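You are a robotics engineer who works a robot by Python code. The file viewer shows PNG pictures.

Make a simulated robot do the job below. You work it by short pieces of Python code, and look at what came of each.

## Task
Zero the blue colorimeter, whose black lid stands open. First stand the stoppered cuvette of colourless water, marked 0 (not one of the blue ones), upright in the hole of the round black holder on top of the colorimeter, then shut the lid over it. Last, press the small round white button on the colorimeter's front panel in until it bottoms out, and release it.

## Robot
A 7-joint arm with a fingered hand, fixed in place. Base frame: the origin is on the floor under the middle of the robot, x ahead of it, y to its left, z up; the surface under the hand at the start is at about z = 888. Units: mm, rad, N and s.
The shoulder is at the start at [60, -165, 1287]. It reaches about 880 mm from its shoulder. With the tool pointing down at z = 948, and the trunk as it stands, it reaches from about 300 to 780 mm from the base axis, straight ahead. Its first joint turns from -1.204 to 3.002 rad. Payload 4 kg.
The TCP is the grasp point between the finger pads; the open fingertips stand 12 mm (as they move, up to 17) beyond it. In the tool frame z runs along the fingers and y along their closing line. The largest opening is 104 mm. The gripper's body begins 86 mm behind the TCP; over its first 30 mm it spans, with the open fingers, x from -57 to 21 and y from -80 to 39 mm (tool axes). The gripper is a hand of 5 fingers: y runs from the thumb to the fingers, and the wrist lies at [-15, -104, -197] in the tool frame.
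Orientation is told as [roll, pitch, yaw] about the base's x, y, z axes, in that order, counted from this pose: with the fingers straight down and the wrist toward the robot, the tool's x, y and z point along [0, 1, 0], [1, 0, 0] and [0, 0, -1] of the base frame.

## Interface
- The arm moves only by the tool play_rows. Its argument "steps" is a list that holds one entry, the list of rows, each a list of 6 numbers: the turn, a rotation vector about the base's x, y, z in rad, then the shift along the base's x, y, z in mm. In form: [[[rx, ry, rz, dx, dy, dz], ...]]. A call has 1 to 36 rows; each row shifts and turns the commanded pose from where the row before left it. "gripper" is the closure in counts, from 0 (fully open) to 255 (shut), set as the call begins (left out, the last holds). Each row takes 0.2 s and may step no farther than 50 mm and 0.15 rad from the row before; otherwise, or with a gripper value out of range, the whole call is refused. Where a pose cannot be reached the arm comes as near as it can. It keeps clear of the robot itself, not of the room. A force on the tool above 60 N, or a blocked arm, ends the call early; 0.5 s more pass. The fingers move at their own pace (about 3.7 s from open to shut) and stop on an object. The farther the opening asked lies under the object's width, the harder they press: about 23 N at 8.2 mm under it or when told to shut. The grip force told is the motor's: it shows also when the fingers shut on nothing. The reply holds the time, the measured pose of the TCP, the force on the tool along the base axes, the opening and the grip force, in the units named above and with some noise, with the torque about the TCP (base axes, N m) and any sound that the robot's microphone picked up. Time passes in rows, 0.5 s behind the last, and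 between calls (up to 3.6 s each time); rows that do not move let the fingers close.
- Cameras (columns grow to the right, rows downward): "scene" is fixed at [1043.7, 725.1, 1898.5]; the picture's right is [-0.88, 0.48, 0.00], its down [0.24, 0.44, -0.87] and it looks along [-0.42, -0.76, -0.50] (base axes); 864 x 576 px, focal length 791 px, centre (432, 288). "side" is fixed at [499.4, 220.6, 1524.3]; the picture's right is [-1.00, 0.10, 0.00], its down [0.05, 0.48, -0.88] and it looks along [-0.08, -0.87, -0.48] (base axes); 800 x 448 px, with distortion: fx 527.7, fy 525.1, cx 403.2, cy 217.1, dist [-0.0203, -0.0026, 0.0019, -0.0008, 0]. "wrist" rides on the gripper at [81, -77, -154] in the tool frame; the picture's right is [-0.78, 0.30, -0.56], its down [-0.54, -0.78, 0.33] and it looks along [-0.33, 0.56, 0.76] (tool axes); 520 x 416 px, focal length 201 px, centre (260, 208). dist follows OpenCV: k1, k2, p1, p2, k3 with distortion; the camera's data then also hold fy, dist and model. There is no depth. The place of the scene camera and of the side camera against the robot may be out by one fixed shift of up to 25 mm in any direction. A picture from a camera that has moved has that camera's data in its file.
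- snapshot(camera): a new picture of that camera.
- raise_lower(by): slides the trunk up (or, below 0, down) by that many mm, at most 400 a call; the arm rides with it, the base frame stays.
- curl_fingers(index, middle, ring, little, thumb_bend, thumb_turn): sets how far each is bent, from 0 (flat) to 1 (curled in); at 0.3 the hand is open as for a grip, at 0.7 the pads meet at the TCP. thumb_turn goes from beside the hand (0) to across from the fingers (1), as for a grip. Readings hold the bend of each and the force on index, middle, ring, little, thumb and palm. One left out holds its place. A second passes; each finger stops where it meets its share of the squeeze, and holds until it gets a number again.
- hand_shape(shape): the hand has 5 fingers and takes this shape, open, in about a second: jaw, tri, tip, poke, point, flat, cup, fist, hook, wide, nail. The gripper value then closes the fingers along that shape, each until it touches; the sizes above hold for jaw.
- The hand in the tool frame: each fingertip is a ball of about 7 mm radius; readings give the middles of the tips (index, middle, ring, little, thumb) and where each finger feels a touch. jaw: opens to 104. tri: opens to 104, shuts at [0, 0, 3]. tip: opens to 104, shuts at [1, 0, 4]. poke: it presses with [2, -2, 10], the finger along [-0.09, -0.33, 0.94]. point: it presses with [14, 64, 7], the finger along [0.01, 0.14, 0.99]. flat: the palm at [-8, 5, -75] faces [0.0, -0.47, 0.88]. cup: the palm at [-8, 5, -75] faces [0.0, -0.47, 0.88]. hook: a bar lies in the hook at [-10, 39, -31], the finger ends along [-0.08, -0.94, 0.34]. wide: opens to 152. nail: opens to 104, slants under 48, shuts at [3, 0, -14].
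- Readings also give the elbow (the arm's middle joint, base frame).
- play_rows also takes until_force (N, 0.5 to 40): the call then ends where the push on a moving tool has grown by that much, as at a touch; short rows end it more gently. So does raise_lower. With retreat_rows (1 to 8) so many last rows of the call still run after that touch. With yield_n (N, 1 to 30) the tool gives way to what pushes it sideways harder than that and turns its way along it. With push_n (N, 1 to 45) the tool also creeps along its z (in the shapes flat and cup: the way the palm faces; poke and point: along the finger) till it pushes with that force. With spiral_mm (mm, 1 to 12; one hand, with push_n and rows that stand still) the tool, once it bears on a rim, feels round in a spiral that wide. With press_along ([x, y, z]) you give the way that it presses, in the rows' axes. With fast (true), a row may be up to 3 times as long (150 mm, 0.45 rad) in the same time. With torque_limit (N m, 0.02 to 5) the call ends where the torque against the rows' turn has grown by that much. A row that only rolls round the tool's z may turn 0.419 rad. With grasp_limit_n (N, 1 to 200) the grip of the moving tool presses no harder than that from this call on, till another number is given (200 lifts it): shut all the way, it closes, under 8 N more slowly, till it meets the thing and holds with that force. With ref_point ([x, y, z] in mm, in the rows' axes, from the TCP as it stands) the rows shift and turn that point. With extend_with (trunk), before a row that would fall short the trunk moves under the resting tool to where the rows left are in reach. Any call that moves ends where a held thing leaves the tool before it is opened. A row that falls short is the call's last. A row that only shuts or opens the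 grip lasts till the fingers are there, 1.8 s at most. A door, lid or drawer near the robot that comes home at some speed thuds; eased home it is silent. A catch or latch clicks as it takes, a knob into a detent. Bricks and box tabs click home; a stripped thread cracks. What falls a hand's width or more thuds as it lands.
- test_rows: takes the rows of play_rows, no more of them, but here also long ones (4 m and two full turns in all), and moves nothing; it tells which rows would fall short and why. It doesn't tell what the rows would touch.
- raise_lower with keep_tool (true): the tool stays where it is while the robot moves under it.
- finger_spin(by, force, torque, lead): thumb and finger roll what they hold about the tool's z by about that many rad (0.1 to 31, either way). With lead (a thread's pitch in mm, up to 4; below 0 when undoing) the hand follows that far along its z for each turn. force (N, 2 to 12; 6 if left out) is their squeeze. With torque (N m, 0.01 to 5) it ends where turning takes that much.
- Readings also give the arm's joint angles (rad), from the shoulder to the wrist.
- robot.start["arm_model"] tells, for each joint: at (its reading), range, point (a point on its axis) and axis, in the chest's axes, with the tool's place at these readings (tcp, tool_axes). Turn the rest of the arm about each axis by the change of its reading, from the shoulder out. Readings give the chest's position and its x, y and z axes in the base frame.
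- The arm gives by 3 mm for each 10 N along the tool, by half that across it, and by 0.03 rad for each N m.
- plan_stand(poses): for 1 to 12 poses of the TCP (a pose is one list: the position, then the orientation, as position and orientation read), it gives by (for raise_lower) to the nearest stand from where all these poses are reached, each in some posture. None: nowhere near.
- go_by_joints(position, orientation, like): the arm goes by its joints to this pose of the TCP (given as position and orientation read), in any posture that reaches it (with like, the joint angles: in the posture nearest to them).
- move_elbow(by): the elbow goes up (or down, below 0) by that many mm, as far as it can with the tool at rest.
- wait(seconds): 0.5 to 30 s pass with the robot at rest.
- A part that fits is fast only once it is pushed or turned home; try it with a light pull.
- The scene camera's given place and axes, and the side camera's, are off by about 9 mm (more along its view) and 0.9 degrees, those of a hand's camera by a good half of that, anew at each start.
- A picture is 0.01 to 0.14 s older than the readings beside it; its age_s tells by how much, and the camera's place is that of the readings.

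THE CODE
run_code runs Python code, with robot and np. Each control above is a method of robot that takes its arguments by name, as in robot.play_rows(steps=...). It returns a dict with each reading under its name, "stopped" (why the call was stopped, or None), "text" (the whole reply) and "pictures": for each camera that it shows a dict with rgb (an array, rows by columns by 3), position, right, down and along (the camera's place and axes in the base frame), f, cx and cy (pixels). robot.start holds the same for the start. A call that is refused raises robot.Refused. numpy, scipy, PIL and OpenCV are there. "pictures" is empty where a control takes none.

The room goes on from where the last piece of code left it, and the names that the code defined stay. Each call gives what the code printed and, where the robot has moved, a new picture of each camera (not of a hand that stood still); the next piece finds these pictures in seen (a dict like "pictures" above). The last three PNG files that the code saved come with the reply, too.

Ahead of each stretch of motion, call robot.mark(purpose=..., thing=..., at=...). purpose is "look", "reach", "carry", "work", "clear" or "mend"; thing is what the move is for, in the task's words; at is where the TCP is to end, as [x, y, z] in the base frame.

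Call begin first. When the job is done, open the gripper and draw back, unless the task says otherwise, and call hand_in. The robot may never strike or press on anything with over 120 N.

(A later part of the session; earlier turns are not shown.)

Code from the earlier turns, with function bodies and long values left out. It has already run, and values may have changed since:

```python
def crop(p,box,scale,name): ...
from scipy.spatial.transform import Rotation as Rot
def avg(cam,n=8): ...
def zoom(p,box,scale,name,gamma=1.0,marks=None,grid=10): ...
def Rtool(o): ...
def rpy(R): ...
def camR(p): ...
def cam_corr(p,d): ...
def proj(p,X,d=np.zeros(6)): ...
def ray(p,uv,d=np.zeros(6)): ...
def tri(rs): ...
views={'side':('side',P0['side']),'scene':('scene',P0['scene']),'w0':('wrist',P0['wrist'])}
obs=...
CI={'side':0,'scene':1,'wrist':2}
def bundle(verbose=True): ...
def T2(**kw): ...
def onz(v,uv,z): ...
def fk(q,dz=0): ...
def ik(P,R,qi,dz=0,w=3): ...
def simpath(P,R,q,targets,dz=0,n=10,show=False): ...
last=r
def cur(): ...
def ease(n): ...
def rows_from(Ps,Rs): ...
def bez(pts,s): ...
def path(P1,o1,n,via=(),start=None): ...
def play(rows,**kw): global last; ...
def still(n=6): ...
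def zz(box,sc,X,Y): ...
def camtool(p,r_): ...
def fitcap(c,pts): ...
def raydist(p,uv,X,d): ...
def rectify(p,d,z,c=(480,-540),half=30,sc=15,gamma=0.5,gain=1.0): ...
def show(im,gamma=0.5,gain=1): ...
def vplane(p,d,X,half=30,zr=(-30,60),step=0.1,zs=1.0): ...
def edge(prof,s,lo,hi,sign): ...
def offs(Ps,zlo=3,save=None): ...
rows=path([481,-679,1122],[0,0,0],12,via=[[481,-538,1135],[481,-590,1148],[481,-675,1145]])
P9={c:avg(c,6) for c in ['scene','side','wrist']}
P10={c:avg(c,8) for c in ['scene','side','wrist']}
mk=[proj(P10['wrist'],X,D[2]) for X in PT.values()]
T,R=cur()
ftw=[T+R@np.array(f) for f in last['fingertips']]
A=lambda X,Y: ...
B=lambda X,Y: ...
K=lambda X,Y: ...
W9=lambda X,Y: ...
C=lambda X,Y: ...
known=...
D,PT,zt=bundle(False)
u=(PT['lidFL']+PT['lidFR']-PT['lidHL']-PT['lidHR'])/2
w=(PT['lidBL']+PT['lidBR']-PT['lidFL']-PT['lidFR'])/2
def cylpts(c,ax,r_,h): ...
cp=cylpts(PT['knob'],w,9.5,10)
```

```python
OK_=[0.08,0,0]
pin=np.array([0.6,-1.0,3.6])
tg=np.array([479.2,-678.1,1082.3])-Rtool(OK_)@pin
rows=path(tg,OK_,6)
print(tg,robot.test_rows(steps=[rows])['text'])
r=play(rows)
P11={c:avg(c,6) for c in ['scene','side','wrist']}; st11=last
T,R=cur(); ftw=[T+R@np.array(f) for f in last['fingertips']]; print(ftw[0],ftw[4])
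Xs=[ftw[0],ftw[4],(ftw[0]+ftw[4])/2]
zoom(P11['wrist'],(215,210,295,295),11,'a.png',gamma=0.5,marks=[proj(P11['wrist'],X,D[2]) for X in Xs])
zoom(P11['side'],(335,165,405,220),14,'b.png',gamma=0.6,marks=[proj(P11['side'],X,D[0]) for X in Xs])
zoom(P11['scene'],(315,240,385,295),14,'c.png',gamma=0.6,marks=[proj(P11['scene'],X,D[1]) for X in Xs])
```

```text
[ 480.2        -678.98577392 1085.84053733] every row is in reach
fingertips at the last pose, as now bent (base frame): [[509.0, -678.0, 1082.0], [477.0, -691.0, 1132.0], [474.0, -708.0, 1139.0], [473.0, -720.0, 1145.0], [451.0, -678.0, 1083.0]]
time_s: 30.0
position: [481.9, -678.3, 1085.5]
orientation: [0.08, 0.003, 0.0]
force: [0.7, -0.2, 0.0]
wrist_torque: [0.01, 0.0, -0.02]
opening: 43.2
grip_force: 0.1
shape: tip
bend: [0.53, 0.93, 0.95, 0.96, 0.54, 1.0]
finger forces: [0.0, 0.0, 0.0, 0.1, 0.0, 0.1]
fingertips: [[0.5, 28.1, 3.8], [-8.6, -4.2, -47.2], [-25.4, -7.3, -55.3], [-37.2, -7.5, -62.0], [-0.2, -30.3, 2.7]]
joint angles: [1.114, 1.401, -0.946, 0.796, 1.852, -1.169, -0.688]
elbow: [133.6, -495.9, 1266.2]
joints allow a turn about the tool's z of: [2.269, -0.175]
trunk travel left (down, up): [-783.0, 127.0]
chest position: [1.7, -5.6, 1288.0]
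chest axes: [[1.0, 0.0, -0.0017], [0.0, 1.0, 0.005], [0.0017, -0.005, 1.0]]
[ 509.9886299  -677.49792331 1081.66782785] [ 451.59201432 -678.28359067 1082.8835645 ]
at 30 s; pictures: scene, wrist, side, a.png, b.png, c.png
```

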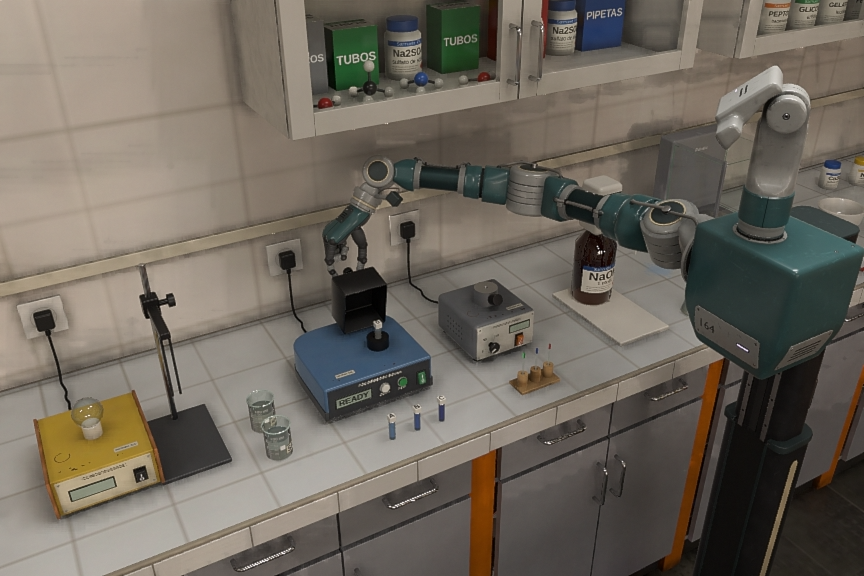

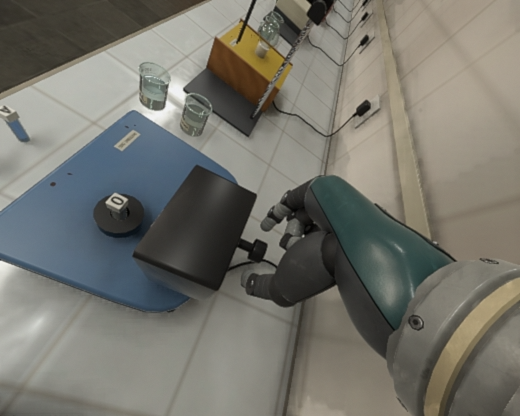

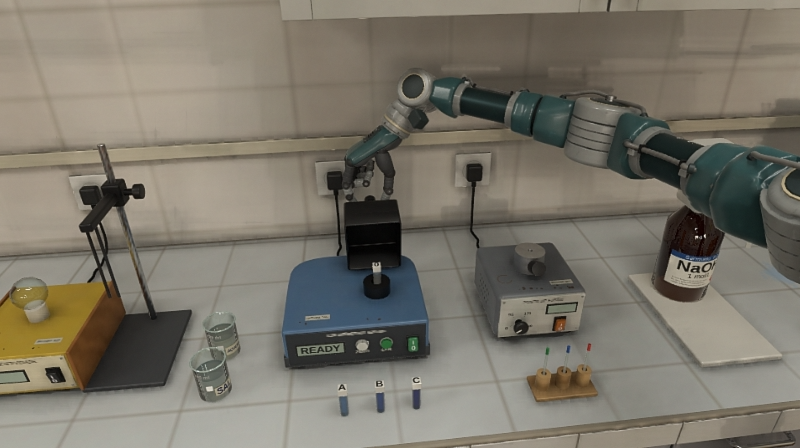

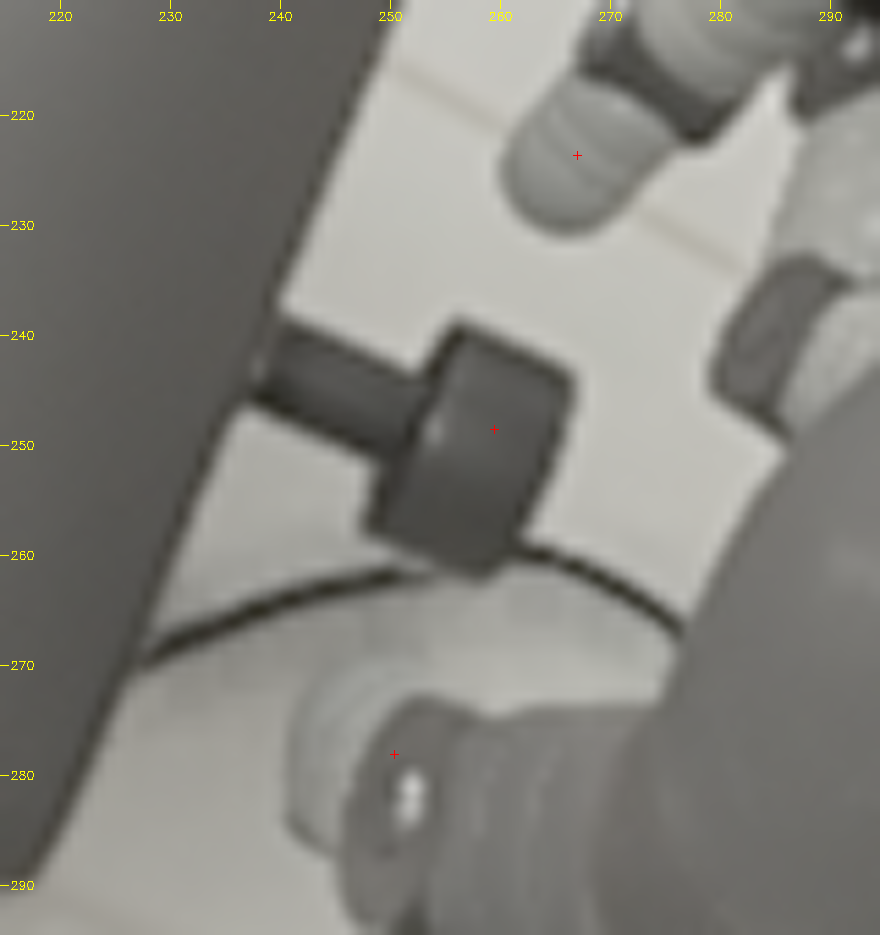

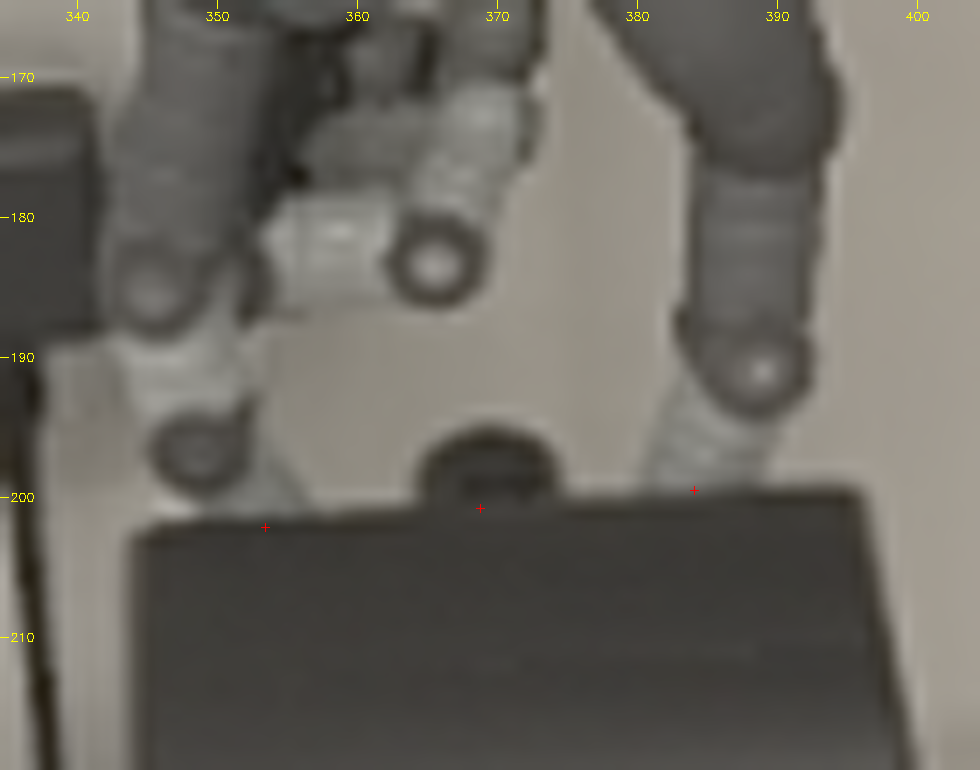

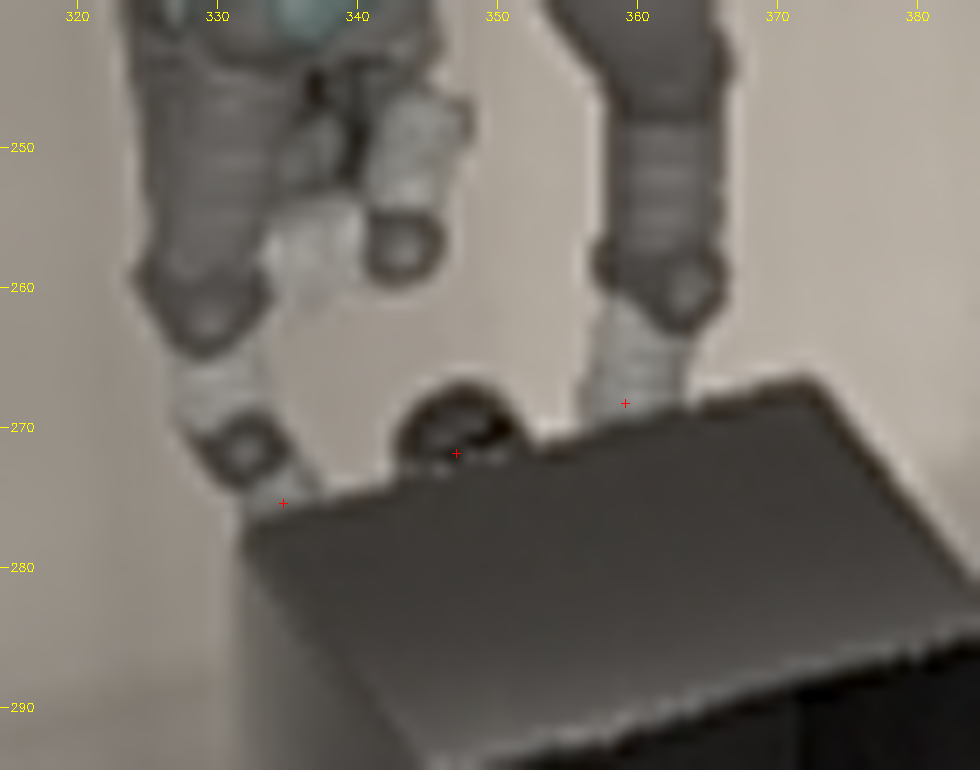

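```python
r=play([[0,0,0,-0.4,0.6,0]]+[[0]*6]*3,gripper=255,grasp_limit_n=10)
P12={c:avg(c,4) for c in ['scene','side','wrist']}; st12=last
zoom(P12['wrist'],(215,210,295,295),11,'a.png',gamma=0.5)
zoom(P12['side'],(335,165,405,220),14,'b.png',gamma=0.6)
```

```text
time_s: 32.7
position: [481.0, -677.8, 1085.1]
orientation: [0.079, 0.003, -0.001]
force: [0.3, 0.4, -0.8]
mean force: [0.24, 0.15, 0.25]
wrist_torque: [0.02, 0.02, 0.01]
opening: 17.9
grip_force: 9.9
shape: tip
bend: [0.64, 1.0, 1.0, 1.0, 0.63, 1.0]
finger forces: [9.1, 0.0, 0.0, 0.1, 8.7, 0.0]
fingertips: [[-0.4, 14.9, 4.2], [-7.9, -2.7, -57.8], [-25.0, -5.5, -64.7], [-36.2, -6.7, -69.2], [0.6, -17.5, 2.6]]
touch: [[-0.1, 10.0, 3.3], -, -, -, [-0.2, -11.9, 3.7]]
joint angles: [1.108, 1.408, -0.948, 0.806, 1.855, -1.166, -0.682]
elbow: [130.1, -500.7, 1267.8]
joints allow a turn about the tool's z of: [2.269, -0.175]
trunk travel left (down, up): [-783.0, 127.0]
chest position: [1.8, -5.7, 1288.0]
chest axes: [[1.0, 0.0, -0.0017], [0.0, 1.0, 0.0051], [0.0017, -0.0051, 1.0]]
at 33 s; pictures: scene, wrist, side, a.png, b.png
```

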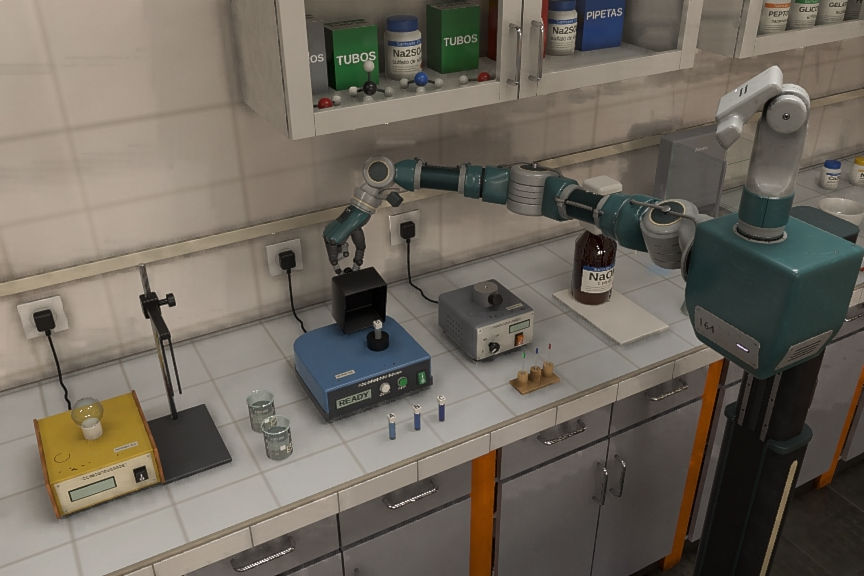

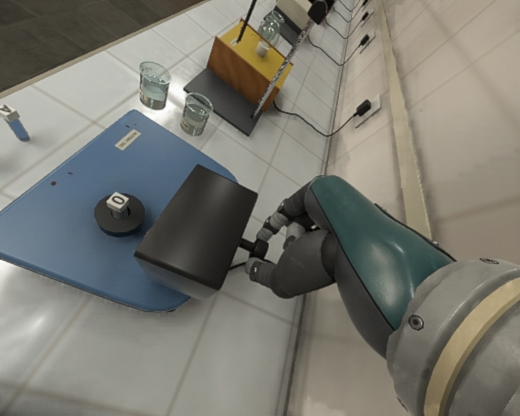

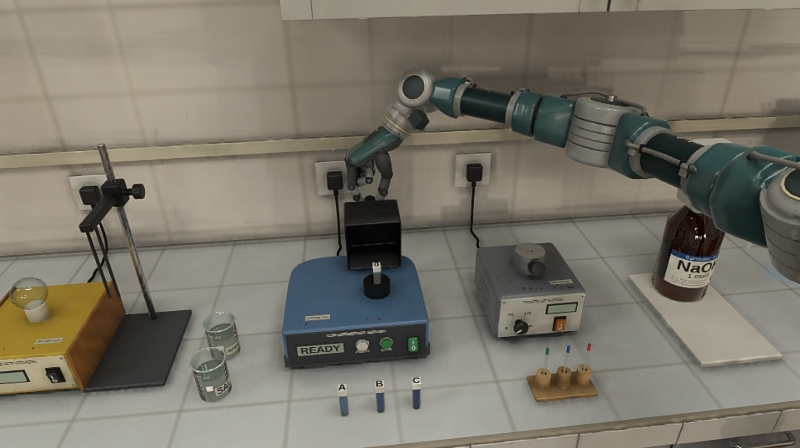

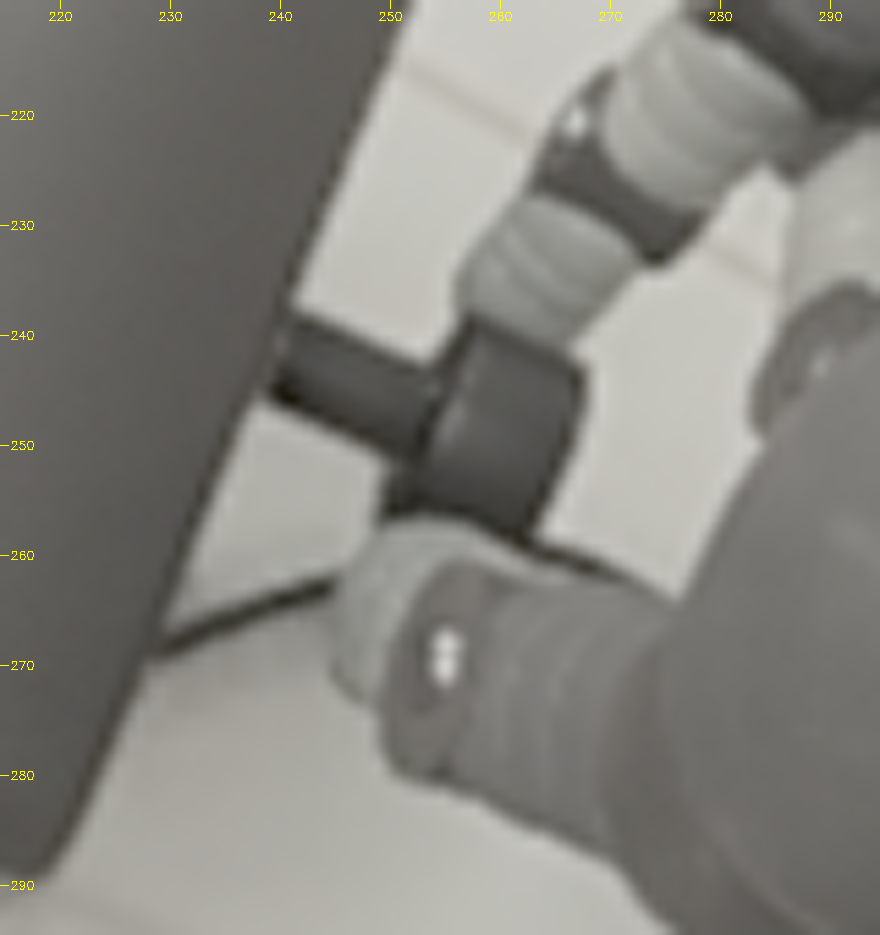

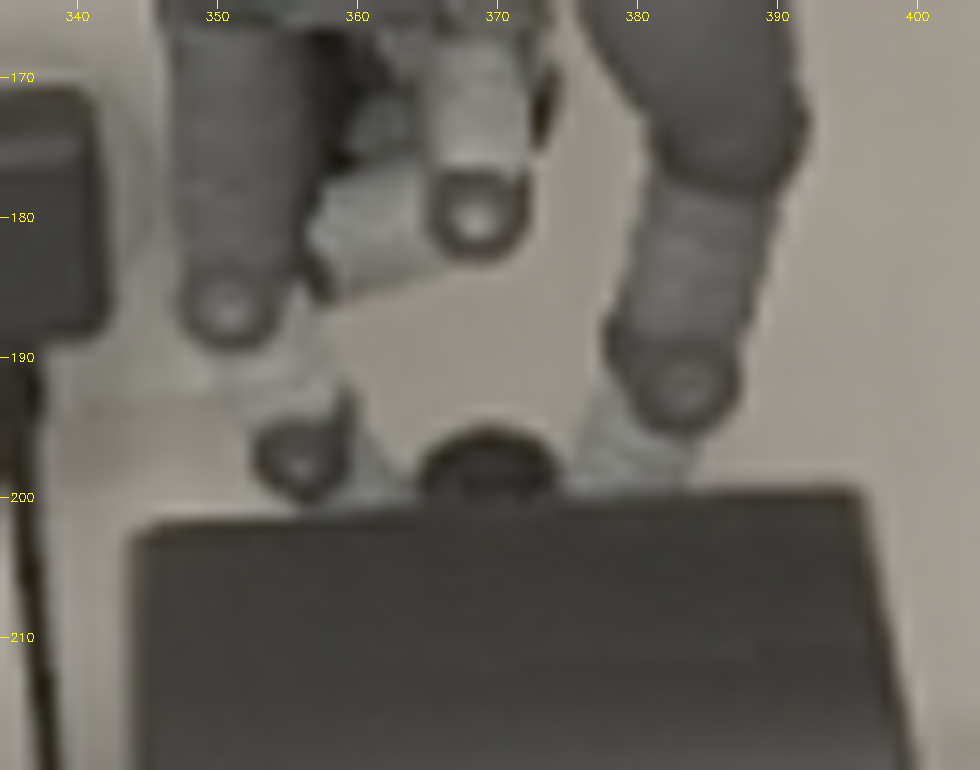

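```python
robot.mark(purpose='work',thing='black lid',at=[481,-512,1065])
pin=np.array([0,-1.0,3.5])
def arc(H,angs,ratio=0.8):
    T,R=cur(); K0=T+R@pin; Hh=np.array([K0[0],H[0],H[1]])
    Ps=[];Rs=[]
    for a in angs:
        Ri=Rot.from_rotvec([-a*ratio,0,0]).as_matrix()@R
        Ps.append(Hh+Rot.from_rotvec([-a,0,0]).apply(K0-Hh)-Ri@pin);Rs.append(Ri)
    return rows_from(Ps,Rs),Ps
H=(-608,975.5)
full,Ps=arc(H,np.radians(np.linspace(0,80,21)));print(Ps[-1],robot.test_rows(steps=[full])['text'])
rows,Ps=arc(H,np.radians(27)*ease(10));print(Ps[-1])
r=play(rows+[[0]*6]*2)
P13={c:avg(c,6) for c in ['scene','side','wrist']}; st13=last
def lidpts(a,H=H):
    Hh=np.array([480,H[0],H[1]]); return [Hh+Rot.from_rotvec([-np.radians(a),0,0]).apply(PT[n]-Hh) for n in ['lidFL','lidFR','lidBL','lidBR','lidHL','lidHR','knob']]
zoom(P13['wrist'],(110,150,310,320),5,'a.png',gamma=0.5,marks=proj(P13['wrist'],np.array(lidpts(27)),D[2]))
zoom(P13['side'],(330,180,420,305),8,'b.png',gamma=0.6,marks=proj(P13['side'],np.array(lidpts(27)),D[0]))
zoom(P13['scene'],(320,250,410,360),9,'c.png',gamma=0.6,marks=proj(P13['scene'],np.array(lidpts(27)),D[1]))
```

```text
[ 481.         -512.55894997 1064.1704188 ] every row is in reach
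fingertips at the last pose, as now bent (base frame): [[495.0, -516.0, 1063.0], [478.0, -467.0, 1102.0], [475.0, -470.0, 1119.0], [474.0, -471.0, 1131.0], [463.0, -515.0, 1064.0]]
[ 481.         -620.74497908 1104.95420267]
time_s: 35.2
position: [480.8, -621.6, 1104.8]
orientation: [-0.29, 0.005, -0.001]
force: [1.7, -1.4, 0.5]
mean force: [1.62, -0.53, -0.18]
wrist_torque: [-0.01, 0.01, -0.03]
opening: 17.9
grip_force: 9.5
shape: tip
bend: [0.64, 1.0, 1.0, 1.0, 0.63, 1.0]
finger forces: [9.8, 0.0, 0.0, 0.0, 8.4, 0.0]
fingertips: [[0.5, 15.6, 4.6], [-8.1, -1.9, -57.4], [-25.0, -4.6, -65.7], [-37.3, -5.2, -71.0], [-0.3, -16.4, 2.3]]
touch: [[-0.1, 11.0, 3.8], -, -, -, [-0.4, -11.2, 2.2]]
joint angles: [1.004, 1.635, -1.002, 1.477, 1.422, -0.899, -0.187]
elbow: [58.5, -505.1, 1298.7]
joints allow a turn about the tool's z of: [3.316, -1.571]
trunk travel left (down, up): [-783.0, 127.0]
chest position: [1.6, -5.3, 1288.1]
chest axes: [[1.0, -0.0001, -0.0015], [0.0001, 1.0, 0.0048], [0.0015, -0.0048, 1.0]]
at 35 s; pictures: scene, wrist, side, a.png, b.png, c.png
```

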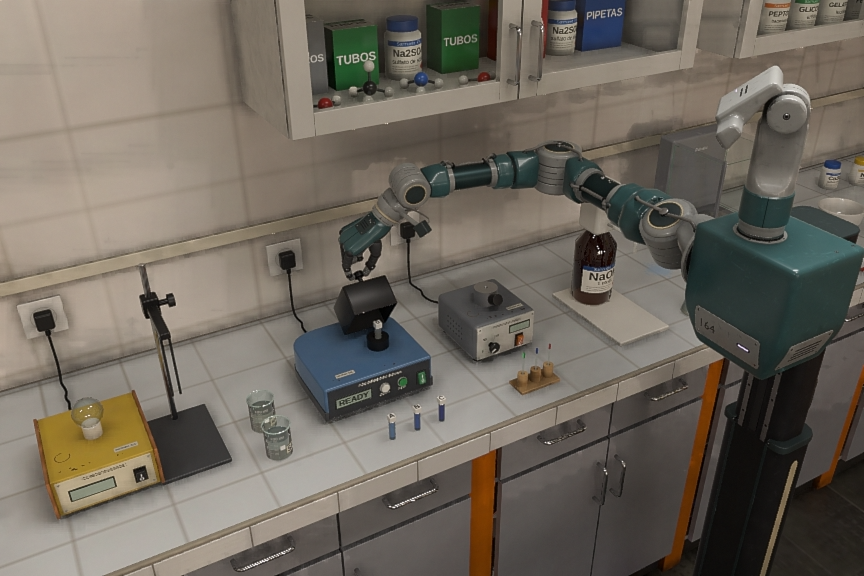

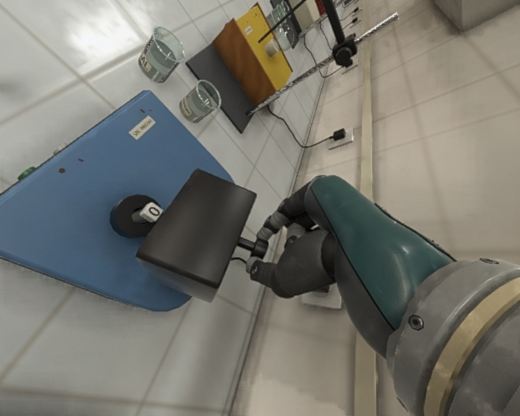

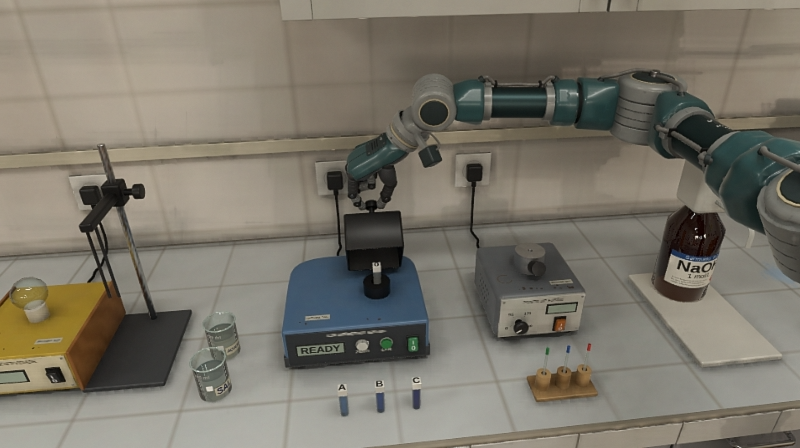

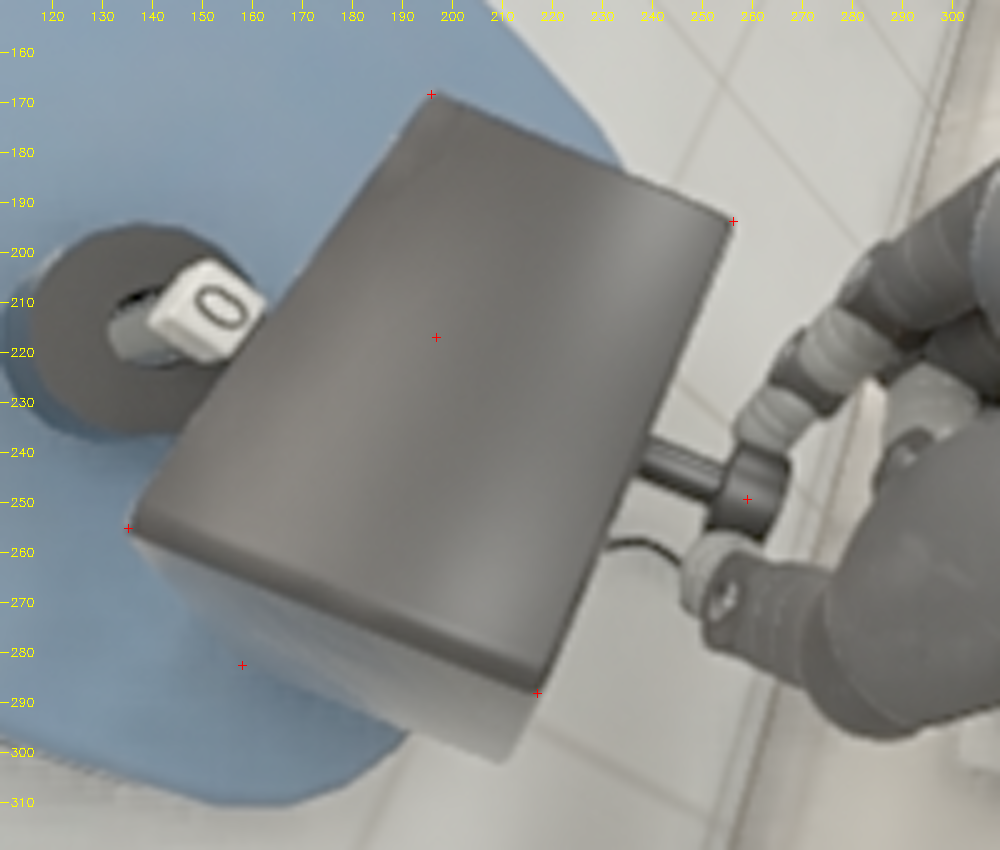

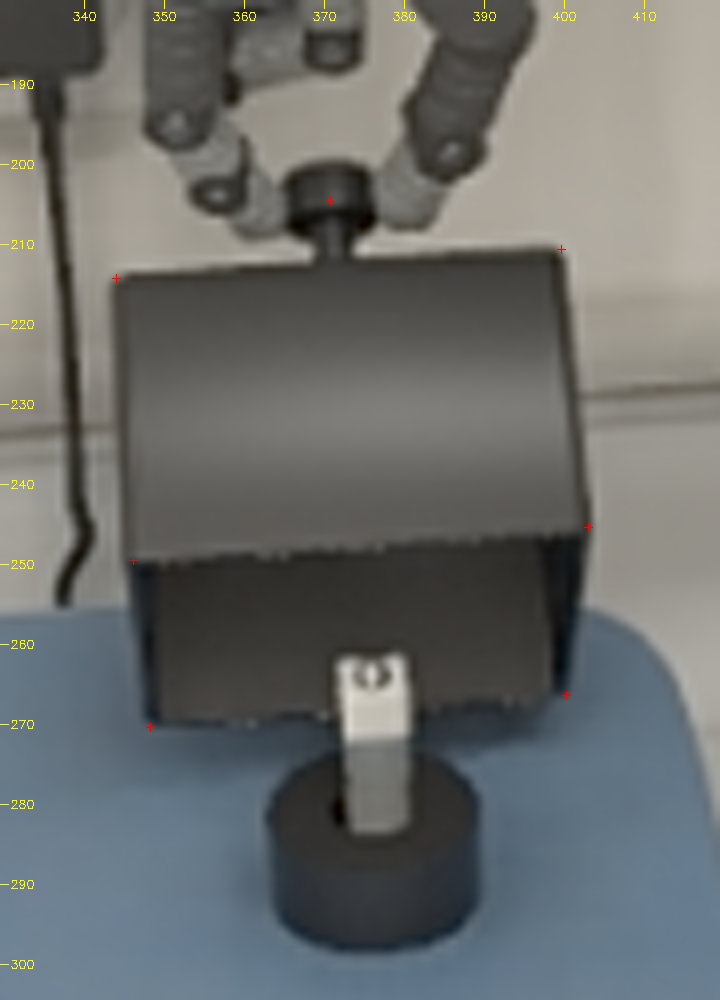

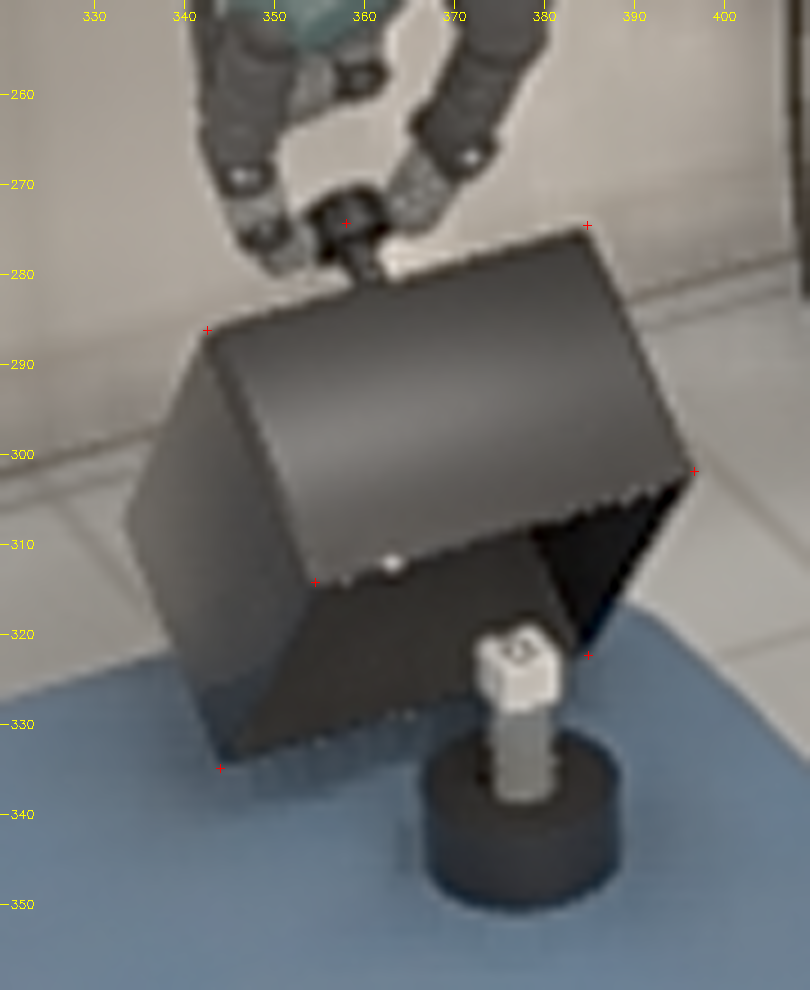

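```python
rows,Ps=arc(H,np.radians(48)*ease(15));print(Ps[-1])
for k in rows: k[3]+=0.5/len(rows)
r=play(rows+[[0]*6]*2)
P14={c:avg(c,6) for c in ['scene','side','wrist']}; st14=last
zoom(P14['wrist'],(110,150,310,320),5,'a.png',gamma=0.5,marks=proj(P14['wrist'],np.array(lidpts(75)),D[2]))
zoom(P14['side'],(330,200,420,325),8,'b.png',gamma=0.6,marks=proj(P14['side'],np.array(lidpts(75)),D[0]))
zoom(P14['scene'],(330,265,420,375),9,'c.png',gamma=0.6,marks=proj(P14['scene'],np.array(lidpts(75)),D[1]))
```

```text
[ 480.8        -521.30555372 1072.63098098]
time_s: 38.8
position: [480.8, -521.0, 1073.6]
orientation: [-0.961, 0.001, -0.007]
force: [1.5, -1.5, -0.3]
mean force: [1.54, -1.48, -0.55]
wrist_torque: [-0.01, -0.03, -0.02]
opening: 17.9
grip_force: 9.8
shape: tip
bend: [0.63, 1.0, 1.0, 1.0, 0.63, 1.0]
finger forces: [9.6, 0.0, 0.0, 0.0, 8.1, 0.1]
fingertips: [[0.5, 15.6, 4.6], [-8.1, -1.9, -57.4], [-25.0, -4.6, -65.7], [-37.3, -5.2, -71.0], [-0.3, -16.4, 2.3]]
touch: [[-0.4, 10.9, 4.4], -, -, -, [-1.3, -11.2, 4.3]]
joint angles: [0.848, 1.508, -1.101, 2.037, 0.286, -1.302, 0.489]
elbow: [95.6, -501.4, 1265.7]
joints allow a turn about the tool's z of: [1.222, -3.491]
trunk travel left (down, up): [-783.0, 127.0]
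chest position: [1.8, -6.2, 1287.6]
chest axes: [[1.0, 0.0, -0.0019], [0.0, 1.0, 0.0044], [0.0019, -0.0044, 1.0]]
at 39 s; pictures: scene, wrist, side, a.png, b.png, c.png
```

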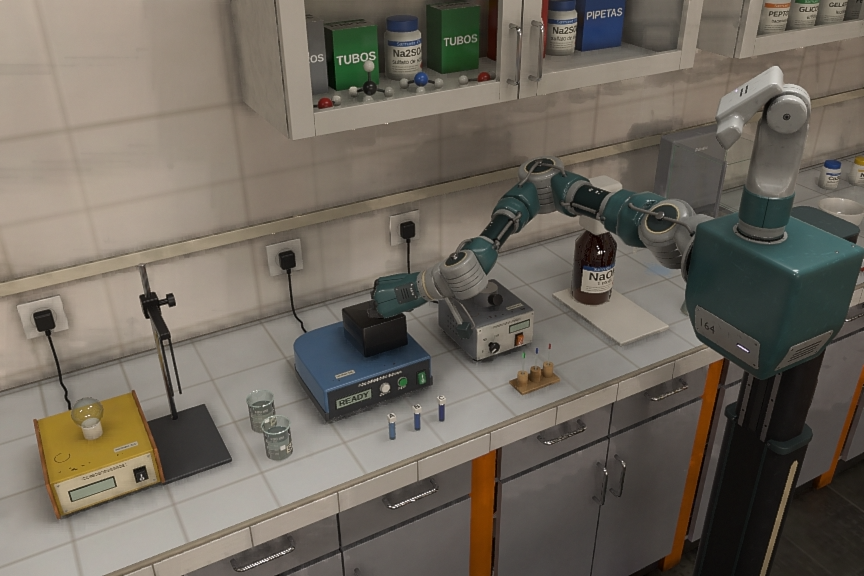

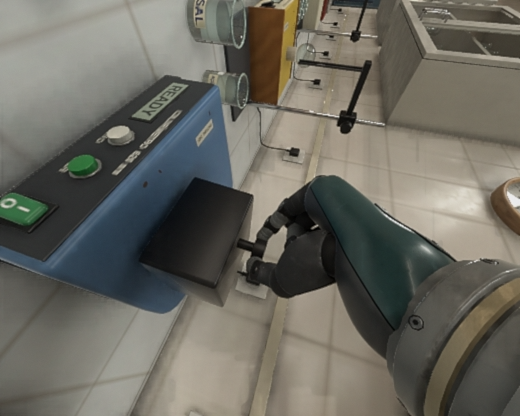

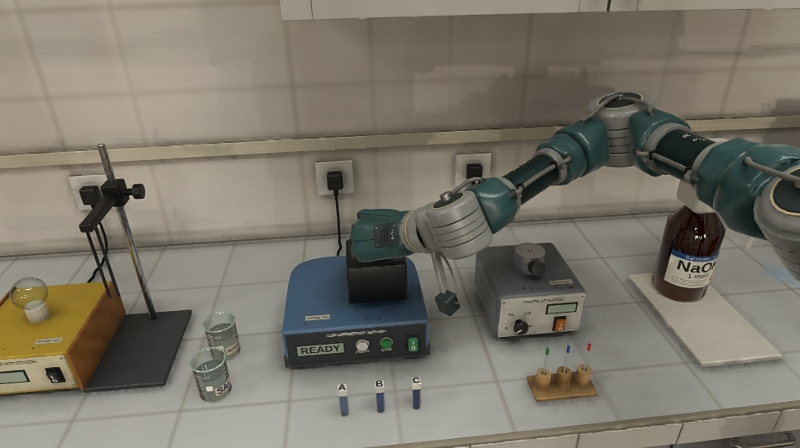

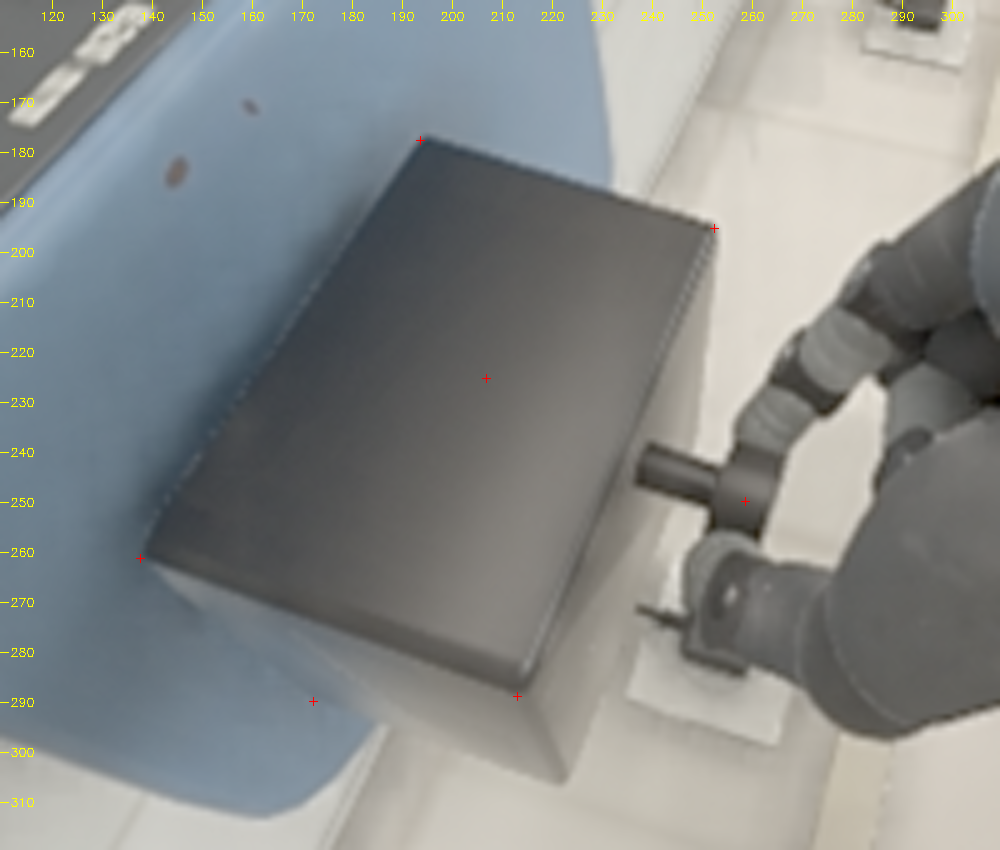

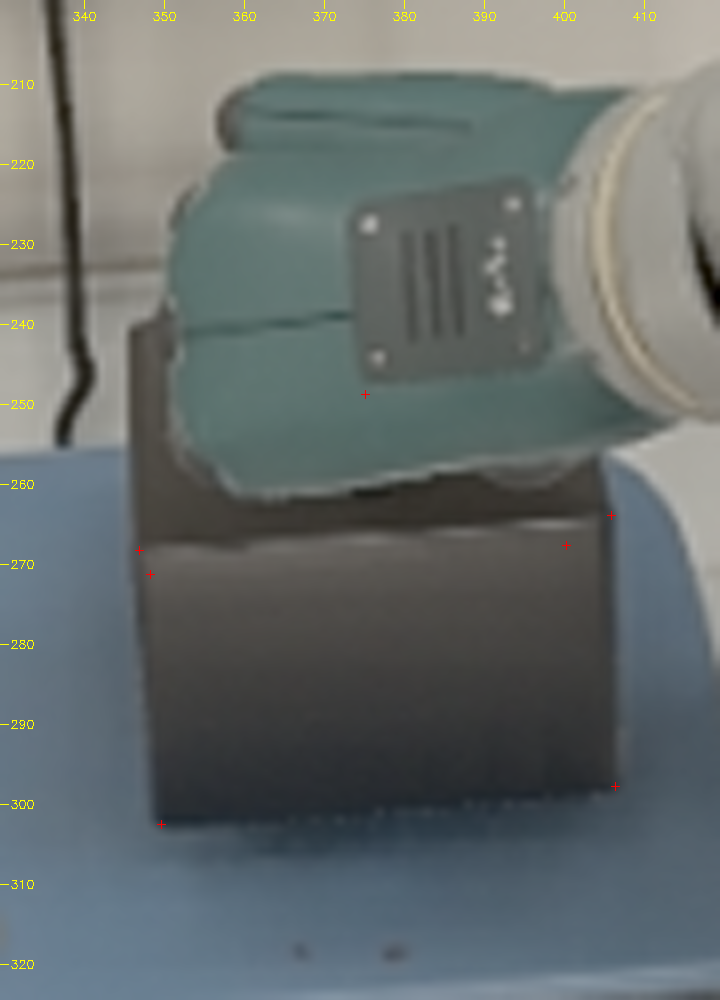

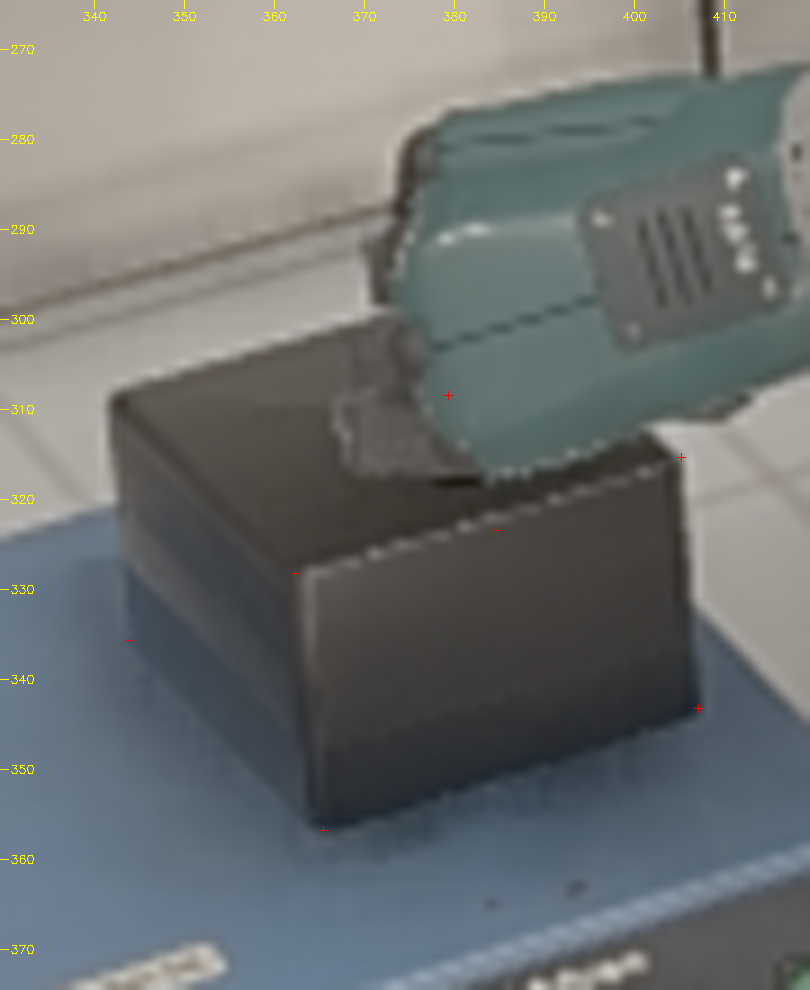

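```python
rows,Ps=arc((-608,976.5),np.radians(np.r_[0,0.6,1.6,2.6,3.5,np.arange(4.2,9.1,0.5)]),ratio=0.5);print(Ps[-1])
r=play(rows,until_force=4)
P15={c:avg(c,6) for c in ['scene','side','wrist']}; st15=last
zoom(P15['wrist'],(110,150,310,320),5,'a.png',gamma=0.5,marks=proj(P15['wrist'],np.array(lidpts(80.3)),D[2]))
zoom(P15['side'],(330,200,420,325),8,'b.png',gamma=0.6,marks=proj(P15['side'],np.array(lidpts(80.3)),D[0]))
zoom(P15['wrist'],(0,70,200,240),5,'c.png',gamma=0.6,marks=[proj(P15['wrist'],X,D[2]) for X in PT.values()])
```

```text
[ 480.8        -507.44000347 1059.55618153]
time_s: 41.6
position: [481.8, -511.5, 1065.6]
orientation: [-1.024, -0.004, -0.002]
force: [-2.0, -2.2, 1.4]
wrist_torque: [-0.03, -0.05, -0.03]
opening: 18.0
grip_force: 9.8
shape: tip
bend: [0.64, 1.0, 1.0, 1.0, 0.63, 1.0]
finger forces: [7.6, 0.0, 0.0, 0.0, 8.3, 0.0]
fingertips: [[-0.2, 13.8, 3.7], [-8.1, -1.9, -57.4], [-24.5, -3.7, -65.0], [-37.3, -5.2, -71.0], [-0.6, -16.8, 3.2]]
touch: [[0.3, 10.3, 5.6], -, -, -, [-1.3, -11.8, 3.8]]
joint angles: [0.824, 1.463, -1.122, 2.046, 0.185, -1.36, 0.508]
elbow: [105.2, -503.2, 1261.3]
joints allow a turn about the tool's z of: [1.222, -3.491]
trunk travel left (down, up): [-783.0, 127.0]
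chest position: [1.0, -5.6, 1289.0]
chest axes: [[1.0, 0.0, -0.0011], [0.0, 1.0, 0.0042], [0.0011, -0.0042, 1.0]]
stopped in row 11: the force on the tool changed by as much as was asked; the commanded pose now lies on the row's line, as far along as the tool got
at 42 s; pictures: scene, wrist, side, a.png, b.png, c.png
```

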